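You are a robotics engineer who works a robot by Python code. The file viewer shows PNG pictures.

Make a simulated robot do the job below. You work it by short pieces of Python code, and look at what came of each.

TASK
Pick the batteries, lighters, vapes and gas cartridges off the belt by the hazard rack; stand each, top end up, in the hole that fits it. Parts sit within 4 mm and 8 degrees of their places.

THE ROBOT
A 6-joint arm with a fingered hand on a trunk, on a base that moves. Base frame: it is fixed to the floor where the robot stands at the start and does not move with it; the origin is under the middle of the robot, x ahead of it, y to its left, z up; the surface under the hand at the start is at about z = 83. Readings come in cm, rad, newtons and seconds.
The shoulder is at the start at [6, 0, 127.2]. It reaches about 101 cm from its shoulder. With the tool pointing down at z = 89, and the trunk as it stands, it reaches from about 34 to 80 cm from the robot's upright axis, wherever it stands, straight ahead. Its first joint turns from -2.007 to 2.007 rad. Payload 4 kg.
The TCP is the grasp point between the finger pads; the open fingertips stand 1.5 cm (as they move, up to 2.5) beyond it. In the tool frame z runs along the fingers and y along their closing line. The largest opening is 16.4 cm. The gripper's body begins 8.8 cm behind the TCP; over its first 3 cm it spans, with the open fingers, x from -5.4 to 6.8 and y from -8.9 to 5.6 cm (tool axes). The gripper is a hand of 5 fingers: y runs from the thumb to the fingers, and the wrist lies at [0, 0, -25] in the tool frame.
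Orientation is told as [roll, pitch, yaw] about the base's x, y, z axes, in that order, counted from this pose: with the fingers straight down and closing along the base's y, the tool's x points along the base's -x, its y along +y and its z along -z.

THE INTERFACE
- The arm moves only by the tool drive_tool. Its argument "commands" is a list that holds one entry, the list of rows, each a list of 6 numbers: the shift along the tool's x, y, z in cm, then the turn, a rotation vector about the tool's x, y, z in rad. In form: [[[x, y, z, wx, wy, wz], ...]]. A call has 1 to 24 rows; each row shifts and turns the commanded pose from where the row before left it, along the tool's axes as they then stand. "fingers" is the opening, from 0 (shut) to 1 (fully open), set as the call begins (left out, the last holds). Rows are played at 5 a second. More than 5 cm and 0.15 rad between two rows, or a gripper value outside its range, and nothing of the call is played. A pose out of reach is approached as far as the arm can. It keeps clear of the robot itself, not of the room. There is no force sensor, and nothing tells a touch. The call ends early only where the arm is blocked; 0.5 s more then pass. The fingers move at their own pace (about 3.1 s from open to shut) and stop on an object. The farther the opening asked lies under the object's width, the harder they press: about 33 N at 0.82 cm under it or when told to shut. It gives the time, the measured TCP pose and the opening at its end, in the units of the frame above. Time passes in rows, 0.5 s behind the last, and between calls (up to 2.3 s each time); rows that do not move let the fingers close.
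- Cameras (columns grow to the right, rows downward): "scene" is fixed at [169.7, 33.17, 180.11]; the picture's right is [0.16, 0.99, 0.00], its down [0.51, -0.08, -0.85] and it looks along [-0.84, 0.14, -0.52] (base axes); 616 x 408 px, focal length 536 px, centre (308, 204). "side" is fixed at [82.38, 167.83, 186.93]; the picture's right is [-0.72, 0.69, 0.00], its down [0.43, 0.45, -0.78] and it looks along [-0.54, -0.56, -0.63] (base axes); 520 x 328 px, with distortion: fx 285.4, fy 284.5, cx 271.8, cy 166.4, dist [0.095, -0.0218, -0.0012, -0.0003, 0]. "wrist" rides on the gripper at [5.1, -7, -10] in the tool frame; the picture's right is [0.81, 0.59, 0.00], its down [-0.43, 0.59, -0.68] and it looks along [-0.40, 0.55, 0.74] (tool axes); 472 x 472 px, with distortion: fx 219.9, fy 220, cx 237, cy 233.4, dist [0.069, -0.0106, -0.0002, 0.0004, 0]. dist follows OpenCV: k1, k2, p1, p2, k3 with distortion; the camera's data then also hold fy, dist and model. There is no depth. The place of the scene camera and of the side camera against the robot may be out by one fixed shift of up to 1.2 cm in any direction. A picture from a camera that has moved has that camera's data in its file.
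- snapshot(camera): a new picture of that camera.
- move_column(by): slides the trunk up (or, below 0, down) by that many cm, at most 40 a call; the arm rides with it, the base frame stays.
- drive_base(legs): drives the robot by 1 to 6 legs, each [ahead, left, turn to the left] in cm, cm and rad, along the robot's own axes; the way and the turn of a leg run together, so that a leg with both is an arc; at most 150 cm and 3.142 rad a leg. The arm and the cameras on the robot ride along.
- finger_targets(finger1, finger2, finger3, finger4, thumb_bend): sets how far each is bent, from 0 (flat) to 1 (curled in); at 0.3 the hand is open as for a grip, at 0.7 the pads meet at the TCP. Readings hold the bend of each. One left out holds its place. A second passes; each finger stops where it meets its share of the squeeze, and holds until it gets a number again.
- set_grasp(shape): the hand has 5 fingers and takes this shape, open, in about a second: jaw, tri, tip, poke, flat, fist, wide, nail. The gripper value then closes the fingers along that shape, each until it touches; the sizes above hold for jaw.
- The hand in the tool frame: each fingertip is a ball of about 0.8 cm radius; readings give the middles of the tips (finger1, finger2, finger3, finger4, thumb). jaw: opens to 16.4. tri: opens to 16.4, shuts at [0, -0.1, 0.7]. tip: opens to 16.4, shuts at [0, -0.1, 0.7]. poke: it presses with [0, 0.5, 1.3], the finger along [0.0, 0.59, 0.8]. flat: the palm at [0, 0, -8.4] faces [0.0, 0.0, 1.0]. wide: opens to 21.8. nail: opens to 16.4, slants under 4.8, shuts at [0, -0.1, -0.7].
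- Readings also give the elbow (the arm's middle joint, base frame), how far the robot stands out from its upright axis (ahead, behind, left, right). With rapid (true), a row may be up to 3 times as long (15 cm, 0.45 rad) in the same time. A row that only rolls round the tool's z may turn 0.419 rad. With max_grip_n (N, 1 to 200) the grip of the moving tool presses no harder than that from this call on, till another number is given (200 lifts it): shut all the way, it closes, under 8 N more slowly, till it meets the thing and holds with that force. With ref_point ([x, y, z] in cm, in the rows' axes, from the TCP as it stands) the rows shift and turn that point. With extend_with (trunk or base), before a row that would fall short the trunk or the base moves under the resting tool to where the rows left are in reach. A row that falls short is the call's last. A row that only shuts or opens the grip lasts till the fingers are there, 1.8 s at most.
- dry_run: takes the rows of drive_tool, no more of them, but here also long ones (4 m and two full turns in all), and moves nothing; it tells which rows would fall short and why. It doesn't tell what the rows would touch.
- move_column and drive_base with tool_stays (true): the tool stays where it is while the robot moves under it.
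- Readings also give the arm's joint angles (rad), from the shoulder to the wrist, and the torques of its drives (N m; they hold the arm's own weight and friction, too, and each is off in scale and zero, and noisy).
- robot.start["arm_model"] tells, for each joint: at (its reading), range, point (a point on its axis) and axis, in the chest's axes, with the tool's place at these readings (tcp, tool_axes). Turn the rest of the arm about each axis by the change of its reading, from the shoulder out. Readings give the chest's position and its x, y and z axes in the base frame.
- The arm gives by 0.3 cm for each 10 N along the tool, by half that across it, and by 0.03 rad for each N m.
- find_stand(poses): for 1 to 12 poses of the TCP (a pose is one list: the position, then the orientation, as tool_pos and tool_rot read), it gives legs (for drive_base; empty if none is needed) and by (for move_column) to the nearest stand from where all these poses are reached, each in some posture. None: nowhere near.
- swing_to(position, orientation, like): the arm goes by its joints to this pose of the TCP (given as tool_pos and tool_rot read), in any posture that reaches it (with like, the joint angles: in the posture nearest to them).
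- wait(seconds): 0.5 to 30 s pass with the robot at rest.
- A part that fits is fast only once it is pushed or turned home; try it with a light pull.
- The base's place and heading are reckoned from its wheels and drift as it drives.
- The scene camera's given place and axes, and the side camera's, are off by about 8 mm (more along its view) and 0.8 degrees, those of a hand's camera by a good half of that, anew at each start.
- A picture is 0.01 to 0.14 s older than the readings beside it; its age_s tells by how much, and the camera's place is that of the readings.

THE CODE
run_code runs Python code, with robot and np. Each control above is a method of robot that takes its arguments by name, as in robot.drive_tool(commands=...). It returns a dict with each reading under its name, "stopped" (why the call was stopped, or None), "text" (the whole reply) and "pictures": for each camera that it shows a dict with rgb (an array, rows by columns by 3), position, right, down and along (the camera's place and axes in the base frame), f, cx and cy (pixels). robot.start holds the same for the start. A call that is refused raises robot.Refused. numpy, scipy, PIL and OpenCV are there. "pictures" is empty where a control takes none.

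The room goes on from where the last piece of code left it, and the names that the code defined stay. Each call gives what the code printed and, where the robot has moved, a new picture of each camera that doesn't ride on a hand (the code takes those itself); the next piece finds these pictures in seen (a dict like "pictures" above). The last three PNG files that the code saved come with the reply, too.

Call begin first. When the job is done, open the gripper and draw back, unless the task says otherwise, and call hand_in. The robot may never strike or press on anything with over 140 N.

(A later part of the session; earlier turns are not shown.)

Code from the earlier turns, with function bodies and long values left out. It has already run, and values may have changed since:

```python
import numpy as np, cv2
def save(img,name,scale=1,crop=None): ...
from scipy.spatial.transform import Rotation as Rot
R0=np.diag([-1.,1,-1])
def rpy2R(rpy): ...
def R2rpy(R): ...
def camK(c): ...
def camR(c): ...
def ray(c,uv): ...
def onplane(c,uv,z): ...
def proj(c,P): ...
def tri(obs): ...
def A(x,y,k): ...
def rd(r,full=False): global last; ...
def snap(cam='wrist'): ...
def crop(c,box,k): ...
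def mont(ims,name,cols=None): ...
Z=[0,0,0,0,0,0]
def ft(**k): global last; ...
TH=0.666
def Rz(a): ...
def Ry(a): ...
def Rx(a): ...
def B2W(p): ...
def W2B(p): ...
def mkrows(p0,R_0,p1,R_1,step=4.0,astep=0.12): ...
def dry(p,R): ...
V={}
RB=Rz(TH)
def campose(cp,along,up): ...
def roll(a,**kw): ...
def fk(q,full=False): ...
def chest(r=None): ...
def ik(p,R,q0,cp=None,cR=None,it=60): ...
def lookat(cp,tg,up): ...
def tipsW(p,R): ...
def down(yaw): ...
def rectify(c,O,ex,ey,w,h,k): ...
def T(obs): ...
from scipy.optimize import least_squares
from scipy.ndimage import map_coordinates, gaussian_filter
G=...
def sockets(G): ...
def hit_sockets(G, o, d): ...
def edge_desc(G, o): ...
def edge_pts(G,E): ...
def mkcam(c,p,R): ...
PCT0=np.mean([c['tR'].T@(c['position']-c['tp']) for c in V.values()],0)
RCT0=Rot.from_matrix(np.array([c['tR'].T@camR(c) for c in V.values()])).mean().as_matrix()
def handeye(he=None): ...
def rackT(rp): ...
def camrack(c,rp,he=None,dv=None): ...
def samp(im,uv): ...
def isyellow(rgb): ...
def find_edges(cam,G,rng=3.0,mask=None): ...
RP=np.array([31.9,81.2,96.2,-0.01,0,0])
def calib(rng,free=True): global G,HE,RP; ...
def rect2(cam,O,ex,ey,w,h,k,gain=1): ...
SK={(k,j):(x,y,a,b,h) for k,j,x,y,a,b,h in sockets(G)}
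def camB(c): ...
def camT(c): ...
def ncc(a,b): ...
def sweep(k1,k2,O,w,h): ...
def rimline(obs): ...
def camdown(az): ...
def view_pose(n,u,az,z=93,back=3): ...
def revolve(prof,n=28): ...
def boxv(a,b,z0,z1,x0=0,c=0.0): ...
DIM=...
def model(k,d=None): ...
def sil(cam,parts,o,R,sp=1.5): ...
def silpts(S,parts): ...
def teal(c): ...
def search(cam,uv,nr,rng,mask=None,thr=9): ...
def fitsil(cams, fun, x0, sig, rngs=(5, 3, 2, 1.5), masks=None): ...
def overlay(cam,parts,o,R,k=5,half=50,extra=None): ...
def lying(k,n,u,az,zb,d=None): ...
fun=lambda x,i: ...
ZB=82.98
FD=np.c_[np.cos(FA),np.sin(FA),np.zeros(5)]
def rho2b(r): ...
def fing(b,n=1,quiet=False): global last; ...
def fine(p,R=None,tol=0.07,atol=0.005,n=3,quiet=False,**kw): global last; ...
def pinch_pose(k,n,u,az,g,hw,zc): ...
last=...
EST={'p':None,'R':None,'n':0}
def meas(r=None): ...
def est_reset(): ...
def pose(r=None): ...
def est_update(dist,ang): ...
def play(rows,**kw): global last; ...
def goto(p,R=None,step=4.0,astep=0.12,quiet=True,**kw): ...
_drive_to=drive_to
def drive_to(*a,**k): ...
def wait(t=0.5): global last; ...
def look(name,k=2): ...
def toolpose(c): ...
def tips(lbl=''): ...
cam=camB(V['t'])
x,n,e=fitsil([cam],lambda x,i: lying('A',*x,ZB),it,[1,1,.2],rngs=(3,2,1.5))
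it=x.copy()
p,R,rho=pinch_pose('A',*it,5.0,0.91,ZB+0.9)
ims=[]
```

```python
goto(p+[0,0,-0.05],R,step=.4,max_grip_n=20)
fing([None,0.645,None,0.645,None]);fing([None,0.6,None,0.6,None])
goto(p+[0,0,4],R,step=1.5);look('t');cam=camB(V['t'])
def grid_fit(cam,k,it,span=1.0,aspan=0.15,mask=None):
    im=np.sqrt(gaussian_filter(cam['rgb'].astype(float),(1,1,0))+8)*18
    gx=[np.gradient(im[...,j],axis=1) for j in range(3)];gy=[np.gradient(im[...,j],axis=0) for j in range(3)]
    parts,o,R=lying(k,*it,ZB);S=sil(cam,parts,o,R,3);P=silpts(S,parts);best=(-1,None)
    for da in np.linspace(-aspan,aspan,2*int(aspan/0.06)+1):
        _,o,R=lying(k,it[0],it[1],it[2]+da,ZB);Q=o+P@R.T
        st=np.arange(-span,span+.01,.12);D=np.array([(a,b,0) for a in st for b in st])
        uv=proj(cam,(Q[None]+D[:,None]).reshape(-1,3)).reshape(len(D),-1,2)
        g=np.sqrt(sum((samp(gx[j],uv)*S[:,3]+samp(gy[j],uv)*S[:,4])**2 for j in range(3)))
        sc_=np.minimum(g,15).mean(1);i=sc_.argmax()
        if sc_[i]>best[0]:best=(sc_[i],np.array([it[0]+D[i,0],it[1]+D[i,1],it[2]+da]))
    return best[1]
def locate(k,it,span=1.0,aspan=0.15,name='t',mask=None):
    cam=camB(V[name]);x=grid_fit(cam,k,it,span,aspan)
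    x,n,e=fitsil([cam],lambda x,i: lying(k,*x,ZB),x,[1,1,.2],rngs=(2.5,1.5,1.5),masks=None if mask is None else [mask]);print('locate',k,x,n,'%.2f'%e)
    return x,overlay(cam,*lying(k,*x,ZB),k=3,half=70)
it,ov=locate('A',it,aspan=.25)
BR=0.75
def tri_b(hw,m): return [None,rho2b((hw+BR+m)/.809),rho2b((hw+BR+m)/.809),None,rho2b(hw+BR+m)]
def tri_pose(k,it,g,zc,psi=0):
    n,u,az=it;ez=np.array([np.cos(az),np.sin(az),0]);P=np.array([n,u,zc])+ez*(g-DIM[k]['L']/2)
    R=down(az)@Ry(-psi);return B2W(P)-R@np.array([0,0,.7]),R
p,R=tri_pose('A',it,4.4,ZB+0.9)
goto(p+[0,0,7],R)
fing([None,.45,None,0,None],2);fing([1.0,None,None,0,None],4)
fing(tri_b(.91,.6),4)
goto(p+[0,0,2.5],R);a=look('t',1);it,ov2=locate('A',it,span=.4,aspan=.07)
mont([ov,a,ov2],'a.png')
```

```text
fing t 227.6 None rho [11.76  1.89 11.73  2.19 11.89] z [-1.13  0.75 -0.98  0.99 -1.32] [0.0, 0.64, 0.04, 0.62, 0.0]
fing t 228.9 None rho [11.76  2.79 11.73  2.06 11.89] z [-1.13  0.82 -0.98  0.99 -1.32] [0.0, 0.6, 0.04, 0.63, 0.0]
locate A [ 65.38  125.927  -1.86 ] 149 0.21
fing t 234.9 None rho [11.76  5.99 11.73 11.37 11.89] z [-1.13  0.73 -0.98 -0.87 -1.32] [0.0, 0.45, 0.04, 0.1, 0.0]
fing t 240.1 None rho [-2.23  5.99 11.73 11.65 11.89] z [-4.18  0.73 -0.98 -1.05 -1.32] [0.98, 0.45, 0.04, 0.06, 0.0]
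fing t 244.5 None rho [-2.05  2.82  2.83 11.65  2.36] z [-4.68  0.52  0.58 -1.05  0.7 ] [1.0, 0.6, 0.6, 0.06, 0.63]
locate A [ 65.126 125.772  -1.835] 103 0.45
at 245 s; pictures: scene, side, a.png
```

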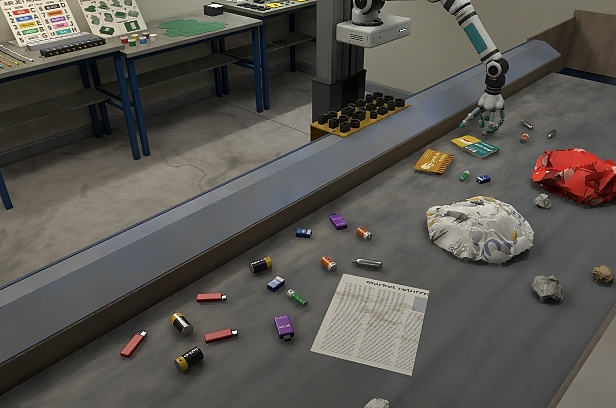

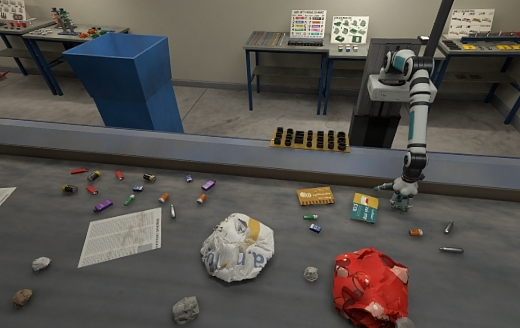

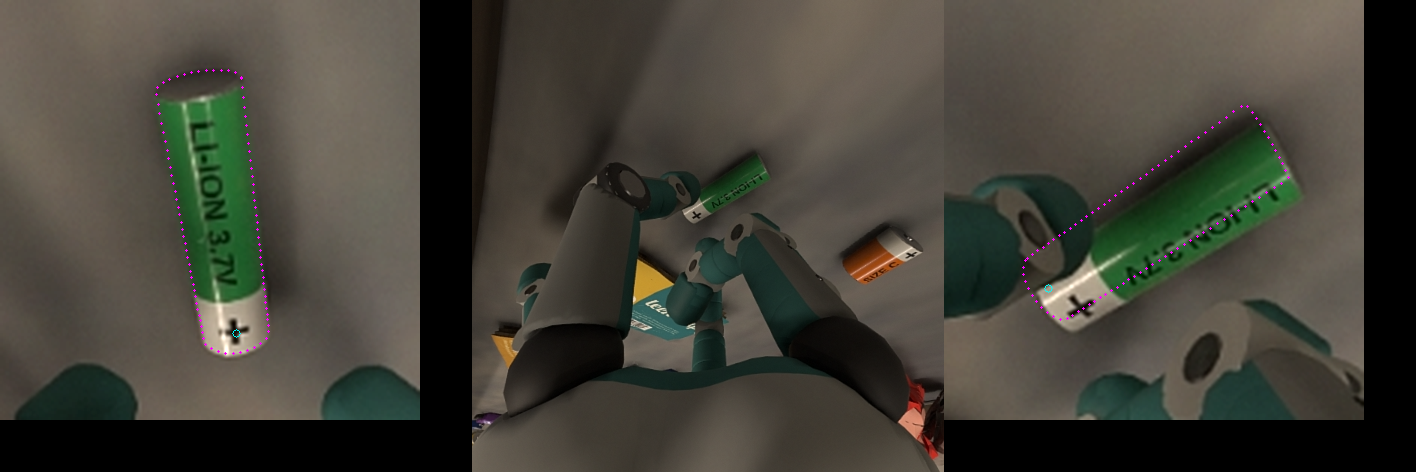

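```python
def objmap(rgb,k):
    im=gaussian_filter(rgb.astype(float),(.5,.5,0));r,g,b=im[...,0],im[...,1],im[...,2];s_=r+g+b+30;gr=(r+g+b)/3
    cl=lambda x:np.clip(x,0,1)
    white=cl((gr-128)/30)*cl((0.14-(r-b)/s_)/0.04)
    if k=='A': return np.maximum(cl(((g-np.maximum(r,b))/s_-.04)/.08),white)
    if k=='C': return np.maximum(cl(((r-g)/s_-.08)/.08)*cl(((r-g)/(r-b+1)-.42)/.1),white)
    if k=='L': return cl(((r-g)/s_-.12)/.12)
    if k=='V': return cl(((np.minimum(r,b)-g)/s_-.01)/.06)
    if k=='N': return np.maximum(cl(((b-g)/s_-.03)/.08),white)
    if k=='D': return np.maximum(cl((44-gr)/14),cl(((g-b)/s_-.13)/.08))
    return None
def edges(k,cam,o,R,d=None,sp=1.5):
    d=d or DIM[k]
    if k not in 'ACD':
        parts=model(k,d);S=sil(cam,parts,o,R,sp);return (lambda dd: silpts(S,model(k,dd))),S[:,3:5]
    c=R.T@(cam['position']-o);r=d['r'];a0=np.arctan2(c[1],c[0]);da=np.arccos(min(1,r/np.hypot(c[0],c[1])));px=220/np.linalg.norm(c-[0,0,d['L']/2])
    U=[];Tn=[];In=[]
    for sg in(-1,1):
        an=a0+sg*da
        for z in np.linspace(.02,.98,int(d['L']*px/sp)):U.append((np.cos(an),np.sin(an),z));Tn.append((0,0,1));In.append((-np.cos(an),-np.sin(an),0))
    for z in(0,1):
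        for an in a0+da*np.arcsin(np.linspace(-.93,.93,int(2*r*px/sp)))/(np.pi/2):U.append((np.cos(an),np.sin(an),z));Tn.append((-np.sin(an),np.cos(an),0));In.append((0,0,1-2*z))
    U=np.array(U);f=lambda dd:U*[dd['r'],dd['r'],dd['L']];P=o+f(d)@R.T;uv=proj(cam,P)
    t=proj(cam,P+.02*np.array(Tn)@R.T)-uv;t/=np.linalg.norm(t,axis=1)[:,None];nr=np.c_[-t[:,1],t[:,0]]
    nr*=-np.sign(((proj(cam,P+.02*np.array(In)@R.T)-uv)*nr).sum(1))[:,None]
    return f,nr
def prep(cam,k):
    if cam.get('k')!=k:
        cam['k']=k;cam['ob']=objmap(cam['rgb'],k);cam['sq']=np.sqrt(gaussian_filter(cam['rgb'].astype(float),(.5,.5,0))+8)*18
def search2(cam,k,uv,nr,rng,mask=None,thr=7):
    prep(cam,k);im=cam['sq']
    ss=np.arange(-rng-.5,rng+.51,.25);N_=nr[:,None,:];U=uv[:,None,:]+ss[None,:,None]*N_
    g=np.sqrt(sum((samp(im[...,j],U+.5*N_)-samp(im[...,j],U-.5*N_))**2 for j in range(3)));g=gaussian_filter(g,(0,1))
    w=1 if cam['ob'] is None else np.clip(samp(cam['ob'],U-1.3*N_)-samp(cam['ob'],U+1.3*N_),0,1)
    pk=np.zeros_like(g);pk[:,1:-1]=np.where((g[:,1:-1]>=g[:,:-2])&(g[:,1:-1]>=g[:,2:]),g[:,1:-1],0);w=w*np.ones_like(g)
    k_=(np.sqrt(pk)*w*np.exp(-.5*(ss/rng)**2)).argmax(1);kk=np.clip(k_,1,len(ss)-2);ar=np.arange(len(kk));y0,y1,y2=g[ar,kk-1],g[ar,kk],g[ar,kk+1]
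    m=uv+(ss[kk]+.25*np.clip(.5*(y0-y2)/(y0-2*y1+y2-1e-9),-1,1))[:,None]*nr
    ok=(k_==kk)&(y1>thr)&(uv>3).all(1)&(uv<468).all(1)&(w[ar,kk]>.3)
    for sg in(-1.5,1.5): ok&=~teal(np.stack([samp(cam['rgb'][...,j].astype(float),m+sg*nr) for j in range(3)],-1))
    if mask is not None: ok&=samp(mask.astype(float),uv)<0.01
    return m,ok,np.clip(y1/25,0.4,1)
def fit2(k,cams,fun,x0,sig,rngs=(2.5,1.5,1.5),masks=None,xi=None,extra=None):
    # fun(x,i)->o,R,dims
    x0=np.array(x0,float);x=x0.copy() if xi is None else np.array(xi,float);sig=np.array(sig,float)
    for rng in rngs:
        D=[]
        for i,cam in enumerate(cams):
            o,R,d=fun(x,i);pf,nr=edges(k,cam,o,R,d);uv=proj(cam,o+pf(d)@R.T)
            m,ok,w=search2(cam,k,uv,nr,rng,None if masks is None else masks[i]);D.append((pf,nr,m,ok,w));cam['m']=m[ok]
        def f(x,raw=False):
            r=[]
            for i,cam in enumerate(cams):
                o,R,d=fun(x,i);pf,nr,m,ok,w=D[i];e=((proj(cam,o+pf(d)@R.T)-m)*nr).sum(1)[ok]
                r.append(e if raw else w[ok]*np.sign(e)*np.sqrt(np.log1p((e/max(.4,rng/3))**2)))
            return np.concatenate(r) if raw else np.concatenate(r+[(x-x0)/sig]+([] if extra is None else [extra(x)]))
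        x=least_squares(f,x,max_nfev=12).x
    e=f(x,True);return x,len(e),np.median(np.abs(e))
def lie(k,n,u,az,zb=None,d=None):
    d=d or DIM[k];_,o,R=lying(k,n,u,az,ZB if zb is None else zb,d);return o,R,d
def escore(cam,k,uv,nr,mask=None):
    prep(cam,k)
    if cam['ob'] is not None: g=samp(cam['ob'],uv-2*nr)-samp(cam['ob'],uv+2*nr)
    else: g=np.minimum(np.abs(samp(cam['sq'][...,1],uv-1.2*nr)-samp(cam['sq'][...,1],uv+1.2*nr)),25)/25
    if mask is not None: g=g*(samp(mask.astype(float),uv)<.5)
    return g.mean(-1)
def grid_fit(cam,k,it,span=1.0,aspan=0.15,mask=None):
    o,R,d=lie(k,*it);pf,nr=edges(k,cam,o,R,d,3);best=(-1,None);st=np.arange(-span,span+.01,max(.12,span/14));D=np.array([(a,b,0) for a in st for b in st])
    for da in np.linspace(-aspan,aspan,2*int(aspan/0.06)+1):
        o,R,d=lie(k,it[0],it[1],it[2]+da);pf,nr=edges(k,cam,o,R,d,3);Q=o+pf(d)@R.T
        sc_=escore(cam,k,proj(cam,(Q[None]+D[:,None]).reshape(-1,3)).reshape(len(D),-1,2),nr,mask);i=sc_.argmax()
        if sc_[i]>best[0]:best=(sc_[i],np.array([it[0]+D[i,0],it[1]+D[i,1],it[2]+da]))
    return best[1]
def ovl(cam,k,o,R,d=None,sc_=3,half=65):
    d=d or DIM[k];pf,nr=edges(k,cam,o,R,d,3);uv=proj(cam,o+pf(d)@R.T);c=((uv.min(0)+uv.max(0))/2).astype(int);b=(c[0]-half,c[1]-half,c[0]+half,c[1]+half)
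    im=np.clip(crop(cam,b,sc_)*1.3,0,255).astype(np.uint8);tp=lambda p:tuple(int(round(v)) for v in ((p-b[:2]+.5)*sc_-.5))
    for p in uv: cv2.circle(im,tp(p),1,(255,0,255) if k!='V' else (0,255,0),-1)
    cv2.circle(im,tp(proj(cam,o+R[:,2]*d['L'])[0]),4,(0,255,255),1)
    return im
def locate(k,it,span=1.0,aspan=0.15,name='t',mask=None):
    cam=camB(V[name]);x=grid_fit(cam,k,it,span,aspan,mask)
    x,n,e=fit2(k,[cam],lambda x,i: lie(k,*x),x,[1,1,.2],masks=None if mask is None else [mask]);print('locate',k,x,n,'%.2f'%e)
    return x,ovl(cam,k,*lie(k,*x))
it,ov=locate('A',it)
p,R=tri_pose('A',it,4.4,ZB+0.9)
goto(p+[0,0,1.5],R);look('t');it,ov2=locate('A',it,.5,.07);p,R=tri_pose('A',it,4.4,ZB+0.9)
goto(p+[0,0,.5],R,step=1);goto(p,R,max_grip_n=20,quiet=False);tips()
ims=[look('t')[200:640,260:700]]
fing(tri_b(.91,0.1));fing(tri_b(.91,-0.35));fing(tri_b(.91,-0.35))
ims.append(look('t1')[200:640,260:700])
for dz in (.5,2):
    goto(p+[0,0,dz],R,step=.5);tips()
ims.append(look('t2')[200:640,260:700])
mont([ov2]+ims,'a.png')
```

```text
locate A [ 65.659 125.707  -1.851] 98 0.30
locate A [ 65.518 125.812  -1.838] 105 0.42
goto t 247.2 B [ 65.208 124.6    84.577] meas-target [ 0.163  0.018 -0.02 ] q [-0.003, 1.281, 0.0, 1.101, 0.0, 0.756, 0.265]
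 t 247.2 rho [-2.05  2.82  2.83 11.65  2.36] z [-4.68  0.52  0.58 -1.05  0.7 ] tq [-0.37, -23.51, -0.35, -6.06, -0.24, -0.04, -0.06]
fing t 248.4 None rho [-2.05  2.14  2.4  11.65  1.89] z [-4.68  0.57  0.59 -1.05  0.72] [1.0, 0.63, 0.63, 0.06, 0.64]
fing t 249.7 None rho [-2.05  1.24  1.33 11.65  1.87] z [-4.68  0.52  0.6  -1.05  0.53] [1.0, 0.68, 0.68, 0.06, 0.64]
fing t 251.0 None rho [-2.05  1.8   1.63 11.65  1.83] z [-4.68  0.56  0.7  -1.05  0.71] [1.0, 0.66, 0.67, 0.06, 0.65]
 t 251.9 rho [-2.05  1.98  1.99 11.65  1.51] z [-4.68  0.62  0.83 -1.05  0.8 ] tq [0.2, -24.34, -0.4, -6.72, -0.18, 0.21, -0.09]
 t 252.9 rho [-2.05  1.55  1.38 11.65  1.76] z [-4.68  0.4   0.48 -1.05  1.08] tq [-0.05, -24.47, -0.39, -6.85, -0.24, 0.2, -0.06]
at 253 s; pictures: scene, side, a.png
```

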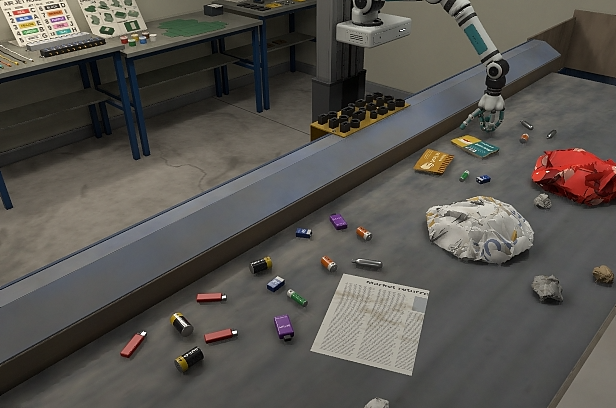

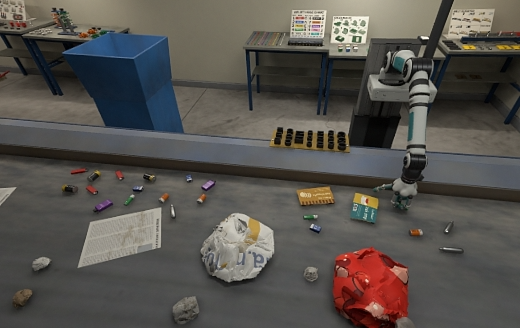

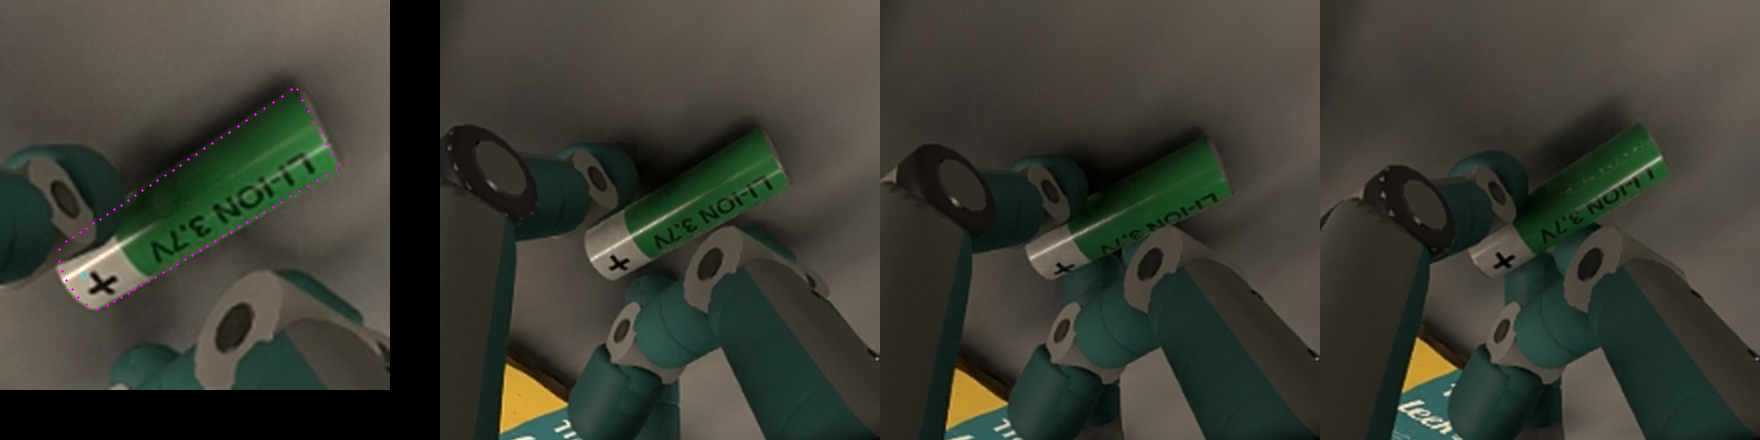

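```python
ims=[]
for nm in ['t','t1','t2']:
    cam=camB(V[nm]);x0=grid_fit(cam,'A',it,.7,.12)
    x,n,e=fit2('A',[cam],lambda x,i: lie('A',*x),list(x0)+[ZB],[1,1,.2,2],rngs=(3,2.5,1.5,1.5));print(nm,x,n,e,'tool z',V[nm]['tp'][2]);ims.append(ovl(cam,'A',*lie('A',*x),sc_=4))
for nm in ['A3a','A3b']:
    cam=camB(V[nm]);x,n,e=fit2('A',[cam],lambda x,i: lie('A',*x),[65.363,125.485,-1.962,ZB],[1,1,.2,2],rngs=(2.5,1.5,1.5));print(nm,x,n,e,'tool z',V[nm]['tp'][2])
mont(ims,'a.png');wait(1);tips()
mont([look('t3',2)],'b.png')
```

```text
t [ 65.056 125.983  -1.857  83.446] 117 0.1756762550990032 tool z 84.57710651051791
t1 [ 65.403 125.824  -1.912  83.008] 93 0.16819456226566679 tool z 84.57710651051791
t2 [ 65.512 125.963  -1.791  84.446] 88 0.23346704709331323 tool z 86.57297137393417
A3a [ 65.357 125.459  -1.96   82.895] 87 0.16182489606803455 tool z 95.19
A3b [ 65.408 125.531  -1.961  83.139] 87 0.2203409366647108 tool z 92.86
 t 253.9 rho [-2.05  1.55  1.38 11.65  1.76] z [-4.68  0.4   0.48 -1.05  1.08] tq [0.12, -24.75, -0.44, -6.67, -0.15, 0.09, -0.1]
at 254 s; pictures: scene, side, a.png, b.png
```

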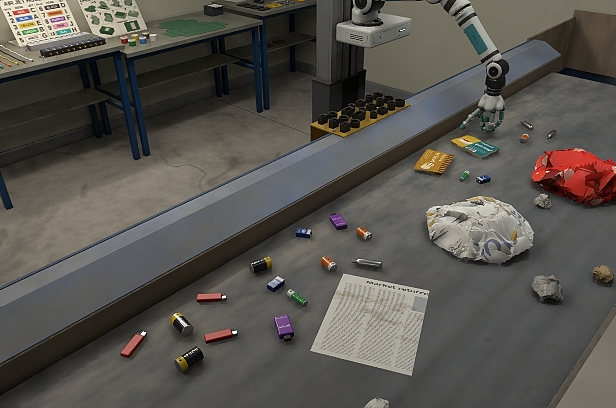

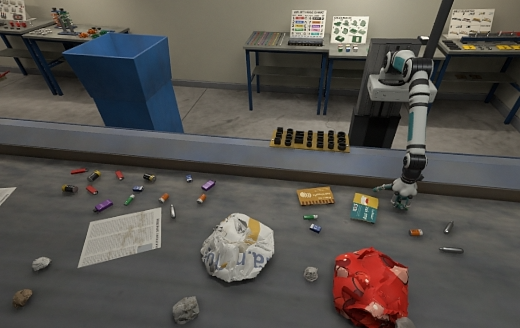

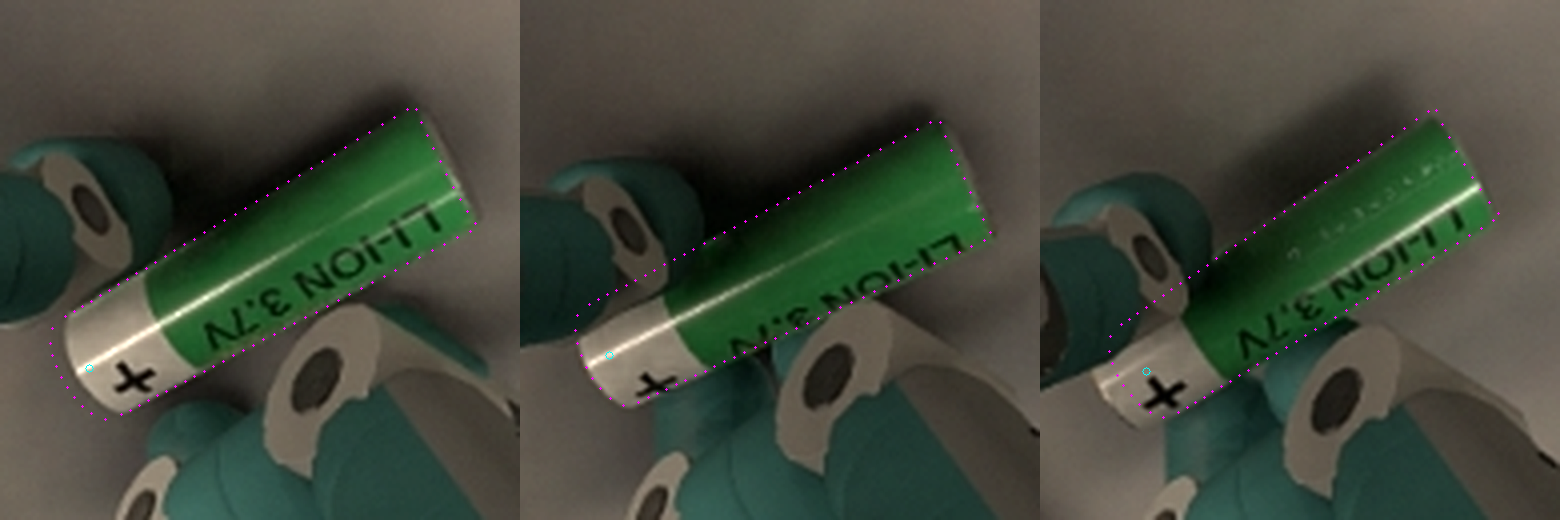

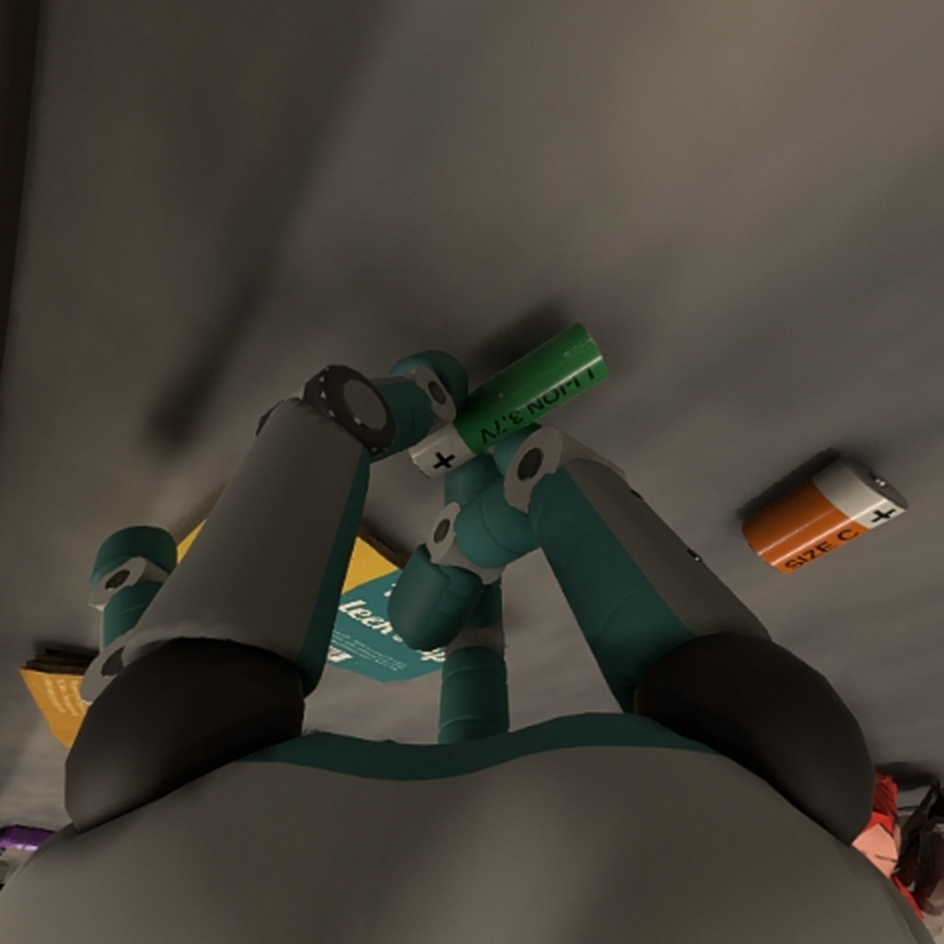

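```python
ims=[];p1=pose()[0]
for d in ([0,0,1.5],[2,0,1.5],[2,2,1.5],[0,0,1]):
    goto(p1+B2W(d));tips();ims.append(look('t2')[240:560,340:660])
mont(ims,'a.png')
```

```text
t 254.5 rho [-2.05  1.55  1.38 11.65  1.76] z [-4.68  0.4   0.48 -1.05  1.08] tq [0.08, -24.26, -0.49, -6.91, -0.12, 0.2, -0.08]
 t 255.2 rho [-2.05  1.55  1.38 11.65  1.87] z [-4.68  0.4   0.48 -1.05  1.04] tq [0.55, -25.58, -0.43, -6.81, -0.17, 0.03, -0.13]
 t 255.7 rho [-2.05  1.55  1.38 11.65  1.87] z [-4.68  0.4   0.48 -1.05  1.04] tq [0.98, -25.69, -0.41, -6.82, -0.06, -0.04, -0.15]
 t 256.4 rho [-2.05  1.55  1.38 11.65  1.87] z [-4.68  0.4   0.48 -1.05  1.04] tq [-0.57, -24.57, -0.52, -6.82, -0.23, 0.17, -0.05]
at 256 s; pictures: scene, side, a.png
```

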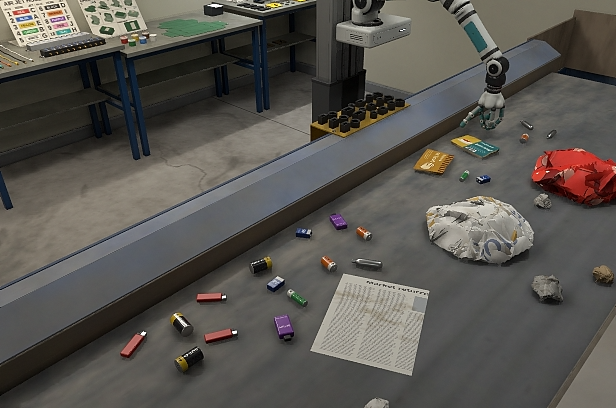

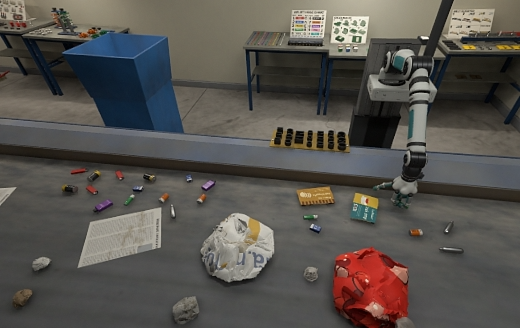

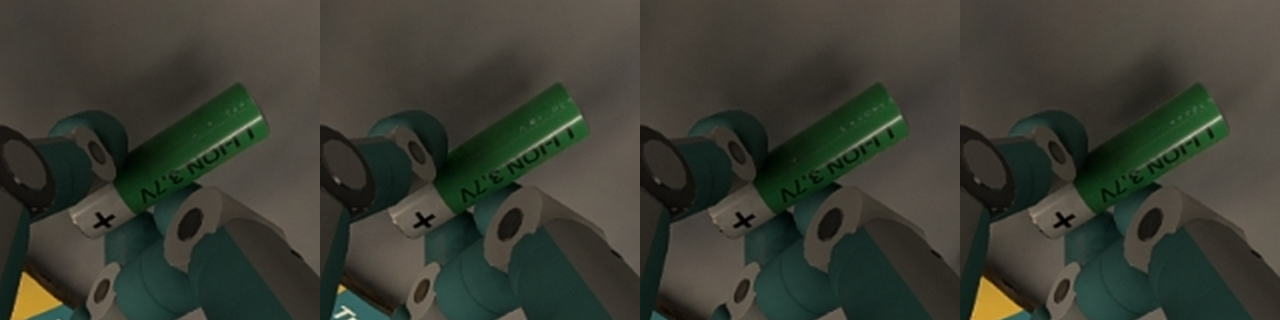

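```python
DIM['A']=dict(r=0.91,L=6.28,zb=4.7,z0=0.05);DIM['C'].update(zb=3.6,z0=.05);DIM['D'].update(zb=4.4,z0=.05)
_edges=edges
def edges(k,cam,o,R,d=None,sp=1.5):
    d=d or DIM[k]
    if k not in 'ACD':
        parts=model(k,d);S=sil(cam,parts,o,R,sp);return (lambda dd: silpts(S,model(k,dd))),np.c_[S[:,3:5]]
    c=R.T@(cam['position']-o);r=d['r'];a0=np.arctan2(c[1],c[0]);da=np.arccos(min(1,r/np.hypot(c[0],c[1])));px=220/np.linalg.norm(c-[0,0,d['L']/2])
    U=[];Tn=[];In=[];ty=[]
    for sg in(-1,1):
        an=a0+sg*da
        for z in np.linspace(.04,.96,int(d['L']*px/sp)):U.append((np.cos(an),np.sin(an),z));Tn.append((0,0,1));In.append((-np.cos(an),-np.sin(an),0));ty.append(0)
    for z,t_,sg in((0,1,1),(1,2,-1),(0,3,-1)):
        for an in a0+da*np.arcsin(np.linspace(-.9,.9,int(2*r*px/sp*1.5)))/(np.pi/2):U.append((np.cos(an),np.sin(an),z));Tn.append((-np.sin(an),np.cos(an),0));In.append((0,0,sg));ty.append(t_)
    U=np.array(U);ty=np.array(ty);ez=np.array([0,0,1.])
    f=lambda dd:U*[dd['r'],dd['r'],dd['L']]+np.outer((ty==3)*dd['zb']+(ty==1)*dd['z0'],ez);P=o+f(d)@R.T;uv=proj(cam,P)
    t=proj(cam,P+.02*np.array(Tn)@R.T)-uv;t/=np.linalg.norm(t,axis=1)[:,None];nr=np.c_[-t[:,1],t[:,0]]
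    nr*=-np.sign(((proj(cam,P+.02*np.array(In)@R.T)-uv)*nr).sum(1))[:,None]
    cam['ty']=ty
    return f,nr
def search2(cam,k,uv,nr,rng,mask=None,thr=7):
    prep(cam,k);im=cam['sq']
    ss=np.arange(-rng-.5,rng+.51,.25);N_=nr[:,None,:];U=uv[:,None,:]+ss[None,:,None]*N_
    g=np.sqrt(sum((samp(im[...,j],U+.5*N_)-samp(im[...,j],U-.5*N_))**2 for j in range(3)));g=gaussian_filter(g,(0,1))
    w=np.ones_like(g) if cam['ob'] is None else np.clip(samp(cam['ob'],U-1.3*N_)-samp(cam['ob'],U+1.3*N_),0,1)
    if k in 'ACD':
        ty=cam['ty'];br=(samp(im[...,0],U+1.3*N_)+samp(im[...,1],U+1.3*N_)-samp(im[...,0],U-1.3*N_)-samp(im[...,1],U-1.3*N_))/40
        w[ty==3]=np.clip(br,0,1)[ty==3]
        cap=(ty==2)|((ty==0)&(np.arange(len(ty))%((ty==0).sum()//2)>((ty==0).sum()//2)*.8));w[cap]=np.maximum(w,np.clip(-br,0,1))[cap]
    pk=np.zeros_like(g);pk[:,1:-1]=np.where((g[:,1:-1]>=g[:,:-2])&(g[:,1:-1]>=g[:,2:]),g[:,1:-1],0)
    k_=(np.sqrt(pk)*w*np.exp(-.5*(ss/rng)**2)).argmax(1);kk=np.clip(k_,1,len(ss)-2);ar=np.arange(len(kk));y0,y1,y2=g[ar,kk-1],g[ar,kk],g[ar,kk+1]
    m=uv+(ss[kk]+.25*np.clip(.5*(y0-y2)/(y0-2*y1+y2-1e-9),-1,1))[:,None]*nr
    ok=(k_==kk)&(y1>thr)&(uv>3).all(1)&(uv<468).all(1)&(w[ar,kk]>.3)
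    for sg in(-1.5,1.5): ok&=~teal(np.stack([samp(cam['rgb'][...,j].astype(float),m+sg*nr) for j in range(3)],-1))
    if mask is not None: ok&=samp(mask.astype(float),uv)<0.01
    return m,ok,np.clip(y1/25,0.4,1)
ks=['A3a','A3b','bb0','b0'];cams=[camB(V[k]) for k in ks]
fun=lambda x,i: lie('A',x[0]+x[7+3*i],x[1]+x[8+3*i],x[2],ZB+x[9+3*i],dict(r=x[3],L=x[4],zb=x[5],z0=x[6]))
x,n,e=fit2('A',cams,fun,[65.363,125.485,-1.962,.91,6.28,4.7,.05]+[0]*12,[2,2,.3,.2,.5,.5,.01]+[.06]*12,rngs=(3,2,1.5,1.5));print(x,n,e)
DIM['A']=dict(r=x[3],L=x[4],zb=x[5],z0=x[6])
# in-hand pose: x = bottom point (tool frame), yaw about z, pitch about y, roll about own axis
def hand_pose(x):
    R=Rz(x[3])@Ry(-x[4])@np.array([[0,0,-1.],[1,0,0],[0,-1,0]])@Rz(x[5]);return np.array(x[:3]),R
def tipdist(k,o,R,T):
    Q=(T-o)@R;d=DIM[k]
    if k in 'ACDG': return np.hypot(Q[:,0],Q[:,1])-d['r']
    return np.hypot(np.maximum(np.abs(Q[:,0])-d['a'],0),np.maximum(np.abs(Q[:,1])-d['r'],0))
def inhand(k,name,x0,wt=1.0,rngs=(5,3,2,1.5,1.5),mask=None,xi=None):
    cam=camT(V[name]);T=V[name]['tips'][[1,2,4]]
    ex=lambda x:wt*(tipdist(k,*hand_pose(x),T)-0.66)/0.09
    x,n,e=fit2(k,[cam],lambda x,i:hand_pose(x)+(DIM[k],),x0,[1,1,2,.3,.5,.001 if k in 'ACDG' else .15],rngs=rngs,extra=ex,masks=None if mask is None else [mask],xi=xi)
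    print('inhand',k,'bottom',x[:3],'deg',np.degrees(x[3:]).round(1),n,'%.2f'%e,'tipd',tipdist(k,*hand_pose(x),T))
    return x,ovl(cam,k,*hand_pose(x),sc_=4,half=60)
goto(p1+[0,0,12]);look('h0')
ims=[]
for nm in ['t2','h0']:
    for wt in (1,0):
        xh,ov=inhand('A',nm,[4.1,-.2,2.2,0,.3,0],wt)
    ims.append(ov)
mont(ims,'a.png')
```

```text
[ 65.395 125.519  -1.962   0.907   6.353   4.697   0.05   -0.036  -0.022  -0.053   0.02   -0.033   0.068  -0.02    0.051  -0.018   0.035   0.004   0.001] 370 0.14446629070980666
inhand A bottom [ 4.195 -0.336  2.287] deg [-2.7 21.5  0. ] 88 0.62 tipd [0.677 0.347 0.854]
inhand A bottom [ 4.243 -0.399  2.183] deg [-4.1 18.9 -0. ] 90 0.54 tipd [0.665 0.267 0.883]
inhand A bottom [4.306 0.008 1.885] deg [ 3.3 21.7  0. ] 101 0.37 tipd [0.621 0.619 0.922]
inhand A bottom [ 4.45  -0.084  1.673] deg [-0.7 13.6  0. ] 100 0.34 tipd [0.512 0.252 0.984]
at 257 s; pictures: scene, side, a.png
```

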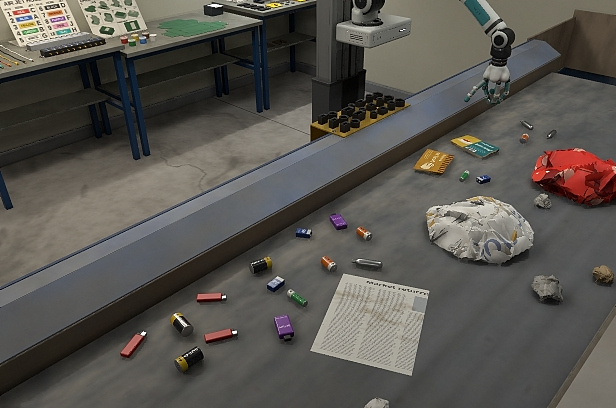

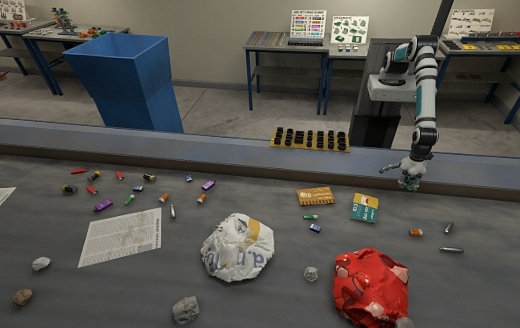

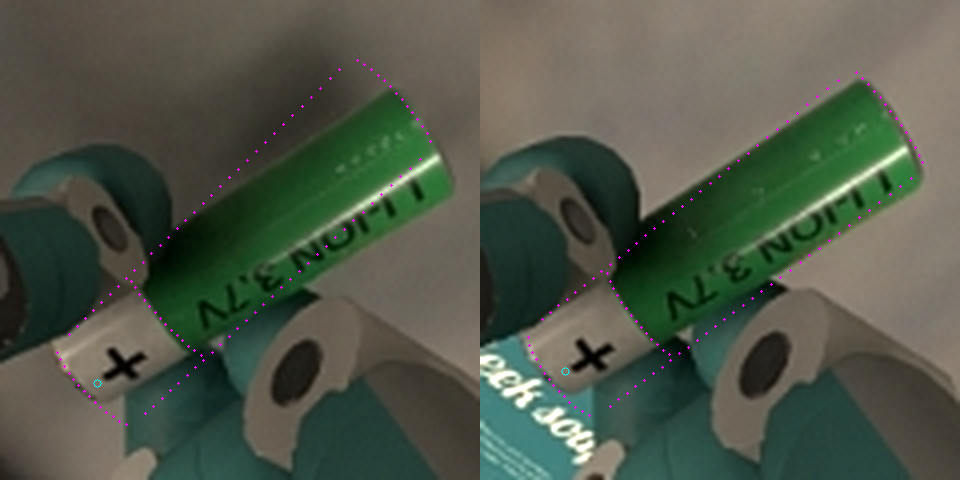

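```python
def hand_grid(k,name,g,mask=None,prng=(-12,40)):
    cam=camT(V[name]);T=V[name]['tips'][[1,2,4]];y0=(T[2,1]+T[:2,1].mean())/2;z0=(T[2,2]+T[:2,2].mean())/2;best=(-9,None)
    D=np.array([(a,0,b) for a in np.arange(-.7,.71,.1) for b in np.arange(-.7,.71,.1)])
    for pit in np.radians(np.arange(*prng,2.)):
        x=np.array([g*np.cos(pit),y0,z0+g*np.sin(pit),0,pit,0]);o,R=hand_pose(x);pf,nr=edges(k,cam,o,R,None,2);Q=o+pf(DIM[k])@R.T
        if k in 'ACD': sel=cam['ty']!=3;Q=Q[sel];nr=nr[sel]
        sc_=escore(cam,k,proj(cam,(Q[None]+D[:,None]).reshape(-1,3)).reshape(len(D),-1,2),nr,mask);i=sc_.argmax()
        if sc_[i]>best[0]:x[:3]+=D[i];best=(sc_[i],x)
    return best[1]
ims=[]
for nm in ['t2','h0']:
    x0=hand_grid('A',nm,4.4);print(x0)
    for wt in (1,0):
        xh,ov=inhand('A',nm,x0,wt,rngs=(3,2,1.5,1.5))
    ims.append(ov)
mont(ims,'a.png')
```

```text
[ 4.589 -0.318  0.947  0.     0.07   0.   ]
inhand A bottom [4.354 0.225 1.77 ] deg [ 5.8 11.8 -0. ] 147 0.19 tipd [0.687 0.542 0.753]
inhand A bottom [4.359 0.216 1.757] deg [ 5.5 11.4 -0. ] 148 0.18 tipd [0.683 0.529 0.764]
[ 4.589 -0.318  0.947  0.     0.07   0.   ]
inhand A bottom [4.421 0.139 1.666] deg [ 6.  12.3  0. ] 125 0.11 tipd [0.729 0.63  0.678]
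inhand A bottom [4.429 0.128 1.647] deg [ 5.5 11.5  0. ] 126 0.11 tipd [0.723 0.605 0.692]
at 257 s; pictures: a.png
```

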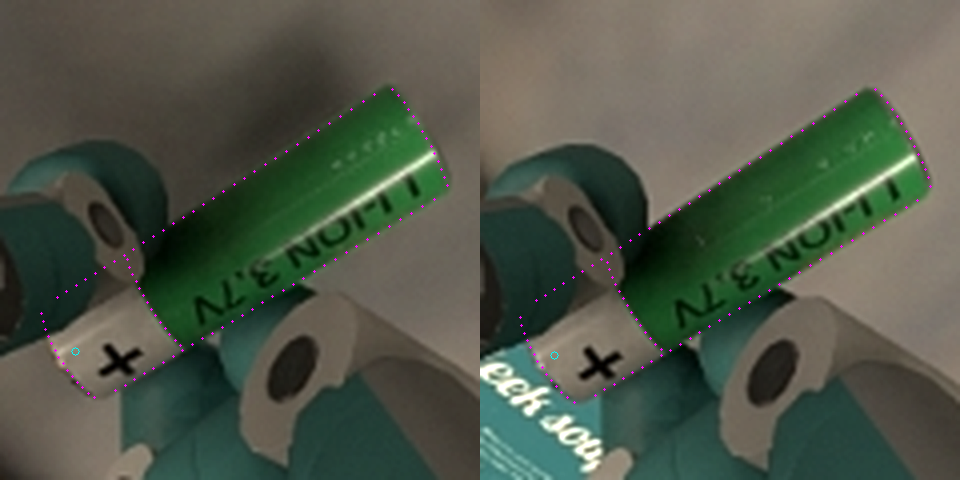

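```python
def base(): 
    x,y,h=last['robot x, y, heading'];b=W2B([x,y,0]);return b[0],b[1],h
def ahead(d,z,pitch=0,yaw=0):
    cp,cR=chest();Rh=Rz(last['robot x, y, heading'][2]);p=cp+Rh@np.array([d,-0.25,0]);p[2]=z
    return p,Rh@Ry(-pitch)@Rz(yaw)@R0
def column(z):
    global last
    d=z-last['chest position'][2]
    if abs(d)>1.0: last=robot.move_column(by=float(d),tool_stays=True);est_reset();print('column',last['chest position'][2],last['stopped'])
def check(p,R,lbl=''):
    q,e,m=ik(p,R,last['joint angles']);print('ik',lbl,q.round(2),'err %.4f margin %.2f'%(e,m));return e<1e-3 and m>0.02
def unroll(q7):
    d=q7-last['joint angles'][6]
    if abs(d)>0.05: n=int(np.ceil(abs(d)/0.2));play([[0,0,0,0,0,float(d/n)]]*n)
def slot(k,j,rp=None):
    x,y,a,b,h=SK[(k,j)];o,Rr=rackT(RPc if rp is None else rp);return o+Rr@np.array([x,y,h]),Rr
def place_R(k,xh,Rr):
    o,Ri=hand_pose(xh)
    if k in 'ACDG':
        ez=Ri[:,2];ey=np.array([0,0,1.])-ez*ez[2];ey/=np.linalg.norm(ey);ey=-ey;Ri=np.c_[np.cross(ey,ez),ey,ez]
    Rw=Rr@np.array([[0,-1,0],[1,0,0],[0,0,1.]])   # item y (its upper face on the belt) -> toward the robot
    return Rw@Ri.T
RPc=RP.copy();RPc[4:]=0
xh,_=inhand('A','h0',hand_grid('A','h0',4.4),1,rngs=(3,2,1.5,1.5))
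print(W2B(place_R('A',xh,RB).T))
goto(pose()[0]*[1,1,0]+[0,0,114]);unroll(-1.57)
goto(*ahead(74,114));tips()
drive_to(-6,81.3);drive_to(-42,81.3,TH);tips()
column(120)
look('h1');xh,ov=inhand('A','h1',xh,1,rngs=(3,2,1.5,1.5))
S_,Rr=slot('A',0);Rp=place_R('A',xh,Rr);check(S_+[0,0,7]-Rp@xh[:3],Rp);check(S_-[0,0,1]-Rp@xh[:3],Rp)
mont([look('t',1),ov],'a.png')
```

```text
inhand A bottom [4.421 0.139 1.666] deg [ 6.  12.3  0. ] 125 0.11 tipd [0.729 0.63  0.678]
[[-0.212 -0.104 -0.972]
 [-0.022  0.995 -0.101]
 [ 0.977  0.    -0.213]]
 t 262.1 rho [-2.05  1.55  1.35 11.65  1.87] z [-4.68  0.4   0.37 -1.05  1.04] tq [0.52, -24.15, -0.27, -8.02, -0.16, -0.01, -0.13]
drive t 265.2 None base B [-6.266 80.429] head 0.658 tool B [ 67.92  79.85 113.88]
drive t 267.9 None base B [-42.11   81.264] head 0.666 tool B [ 32.198  80.728 113.91 ]
 t 267.9 rho [-2.05  1.55  1.35 11.65  1.87] z [-4.68  0.4   0.37 -1.05  1.04] tq [0.17, -23.22, -0.37, -8.34, -0.19, 0.14, -0.12]
column 120.12 None
inhand A bottom [4.438 0.145 1.667] deg [ 5.3 10.4 -0. ] 141 0.24 tipd [0.728 0.515 0.704]
ik  [-0.02  0.4   0.    2.35  0.04 -0.99 -1.68] err 0.0000 margin 0.22
ik  [-0.02  0.64  0.    2.29  0.03 -1.18 -1.67] err 0.0000 margin 0.23
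at 270 s; pictures: scene, side, a.png
```

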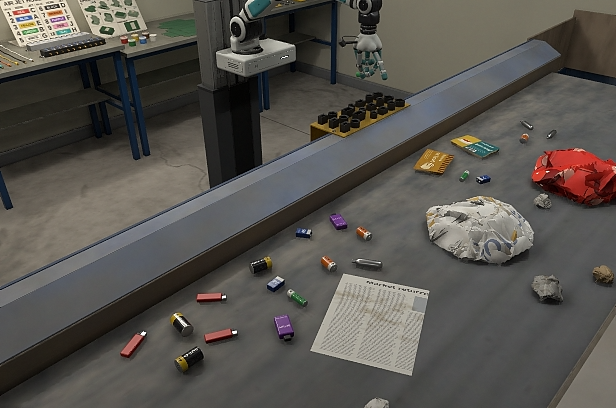

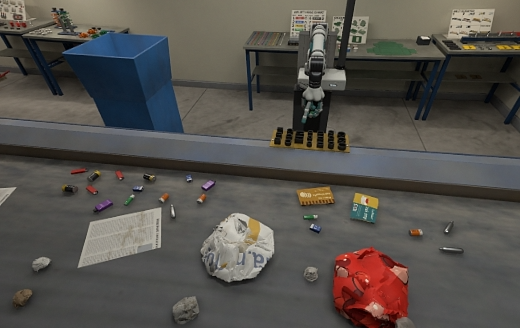

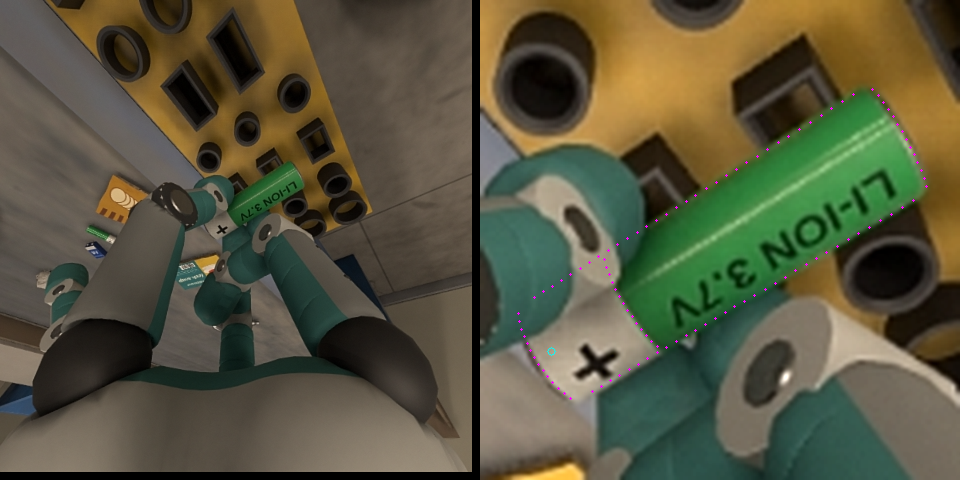

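```python
def rack_fit(name,rp0,span=2.4,quiet=False,sig=(1,1,.08,.02)):
    c=V[name];rp=np.array(rp0,float);im=c['rgb']
    if span>0:
        cam=camrack(c,rp);o=cam['position'];yl=isyellow(im).astype(float);dk=((im.max(2)<75)&~isyellow(im)&~teal(im.astype(float))).astype(float)
        M=gaussian_filter(yl-dk,1.5);gx,gy=np.meshgrid(np.arange(-9.5,9.6,.5),np.arange(-23,23,.5));P=np.c_[gx.ravel(),gy.ravel(),0*gx.ravel()]
        Q=(P-o)@camR(cam);P=P[(Q[:,2]>2)&(np.hypot(Q[:,0],Q[:,1])<1.3*Q[:,2])];d=P-o;d/=np.linalg.norm(d,axis=1)[:,None]
        hs=hit_sockets(G,o,d)>=0;off=(np.abs(P[:,0])>8.53)|(np.abs(P[:,1])>21.57);lab=np.where(hs,-1.5,np.where(off,0,1.));best=(-1e9,0,0);Y2=gaussian_filter(yl,1.5)
        for a in np.arange(-span,span+.01,.2):
            for b in np.arange(-span,span+.01,.2):
                uv=proj(cam,P+[a,b,0]);sc_=(map_coordinates(M,[uv[:,1],uv[:,0]],order=1)*lab).sum()-(map_coordinates(Y2,[uv[:,1],uv[:,0]],order=1)*(off&~hs)).sum()
                if sc_>best[0]:best=(sc_,a,b)
        rp[:2]+=best[1:]
    x0=rp[:4].copy()
    for rng in (4,2.5,2):
        E,m,nr=find_edges(camrack(c,rp),G,rng);P=edge_pts(G,E)
        if len(E)<25: print('rack: few edges',len(E));return np.array(rp0,float)
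        def f(x,raw=False):
            e=((proj(camrack(c,np.r_[x,rp[4:]]),P)-m)*nr).sum(1)
            return e if raw else np.r_[np.sign(e)*np.sqrt(np.log1p((e/(rng/4))**2)),(x-x0)/np.array(sig)]
        rp[:4]=least_squares(f,rp[:4]).x
    if not quiet: print('rack',rp[:4],len(E),'%.2f'%np.median(np.abs(f(rp[:4],True))))
    return rp
def rack_ovl(name,rp,im=None,k=2):
    cam=camrack(V[name],rp);im=crop(cam,(0,0,472,472),k) if im is None else im
    for key,(x,y,a,b,h) in SK.items():
        an=np.linspace(0,2*np.pi,25);P=np.c_[x+a*np.cos(an),y+a*np.sin(an),h+0*an] if b is None else np.concatenate([np.linspace([x+a*s1,y+b*s2,h],[x+a*s3,y+b*s4,h],7) for s1,s2,s3,s4 in((-1,-1,-1,1),(-1,1,1,1),(1,1,1,-1),(1,-1,-1,-1))])
        Q=(P-cam['position'])@camR(cam)
        if (Q[:,2]>2).all() and (np.hypot(Q[:,0],Q[:,1])<1.6*Q[:,2]).all():
            for p in proj(cam,P): cv2.circle(im,tuple(int(round(v)) for v in (p+.5)*k-.5),1,(0,255,255),-1)
    return im
RPc=rack_fit('t',RPc)
ims=[]
for pit,d,z in((0.5,72,114),(1.0,69,114),(1.35,67.5,113)):
    goto(*ahead(d,z,pit),astep=.09);print(last['joint angles']);look('t');r_=rack_fit('t',RPc,0.6);ims.append(rack_ovl('t',r_,k=1))
tips();look('h1');xh,ov=inhand('A','h1',xh,1,rngs=(3,2,1.5,1.5))
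mont(ims+[ov],'a.png')
```

```text
rack [31.202 80.989 96.724 -0.02 ] 343 0.12
[-0.002, 0.375, 0.0, 1.684, 0.01, 0.579, -1.587]
rack [31.238 80.887 96.736 -0.021] 284 0.13
[0.002, 0.206, 0.0, 2.168, -0.023, -0.236, -1.548]
rack [31.239 80.953 96.67  -0.017] 183 0.17
[0.003, 0.312, 0.0, 2.339, -0.007, -0.86, -1.567]
rack [31.231 81.041 96.638 -0.018] 99 0.14
 t 274.6 rho [-2.05  1.4   1.35 11.65  1.87] z [-4.68  0.43  0.37 -1.05  1.04] tq [0.13, -13.56, -0.43, -6.4, -0.15, -1.96, -0.12]
inhand A bottom [4.345 0.252 1.836] deg [ 8.8 15.8 -0. ] 148 0.18 tipd [0.588 0.669 0.608]
at 275 s; pictures: scene, side, a.png
```

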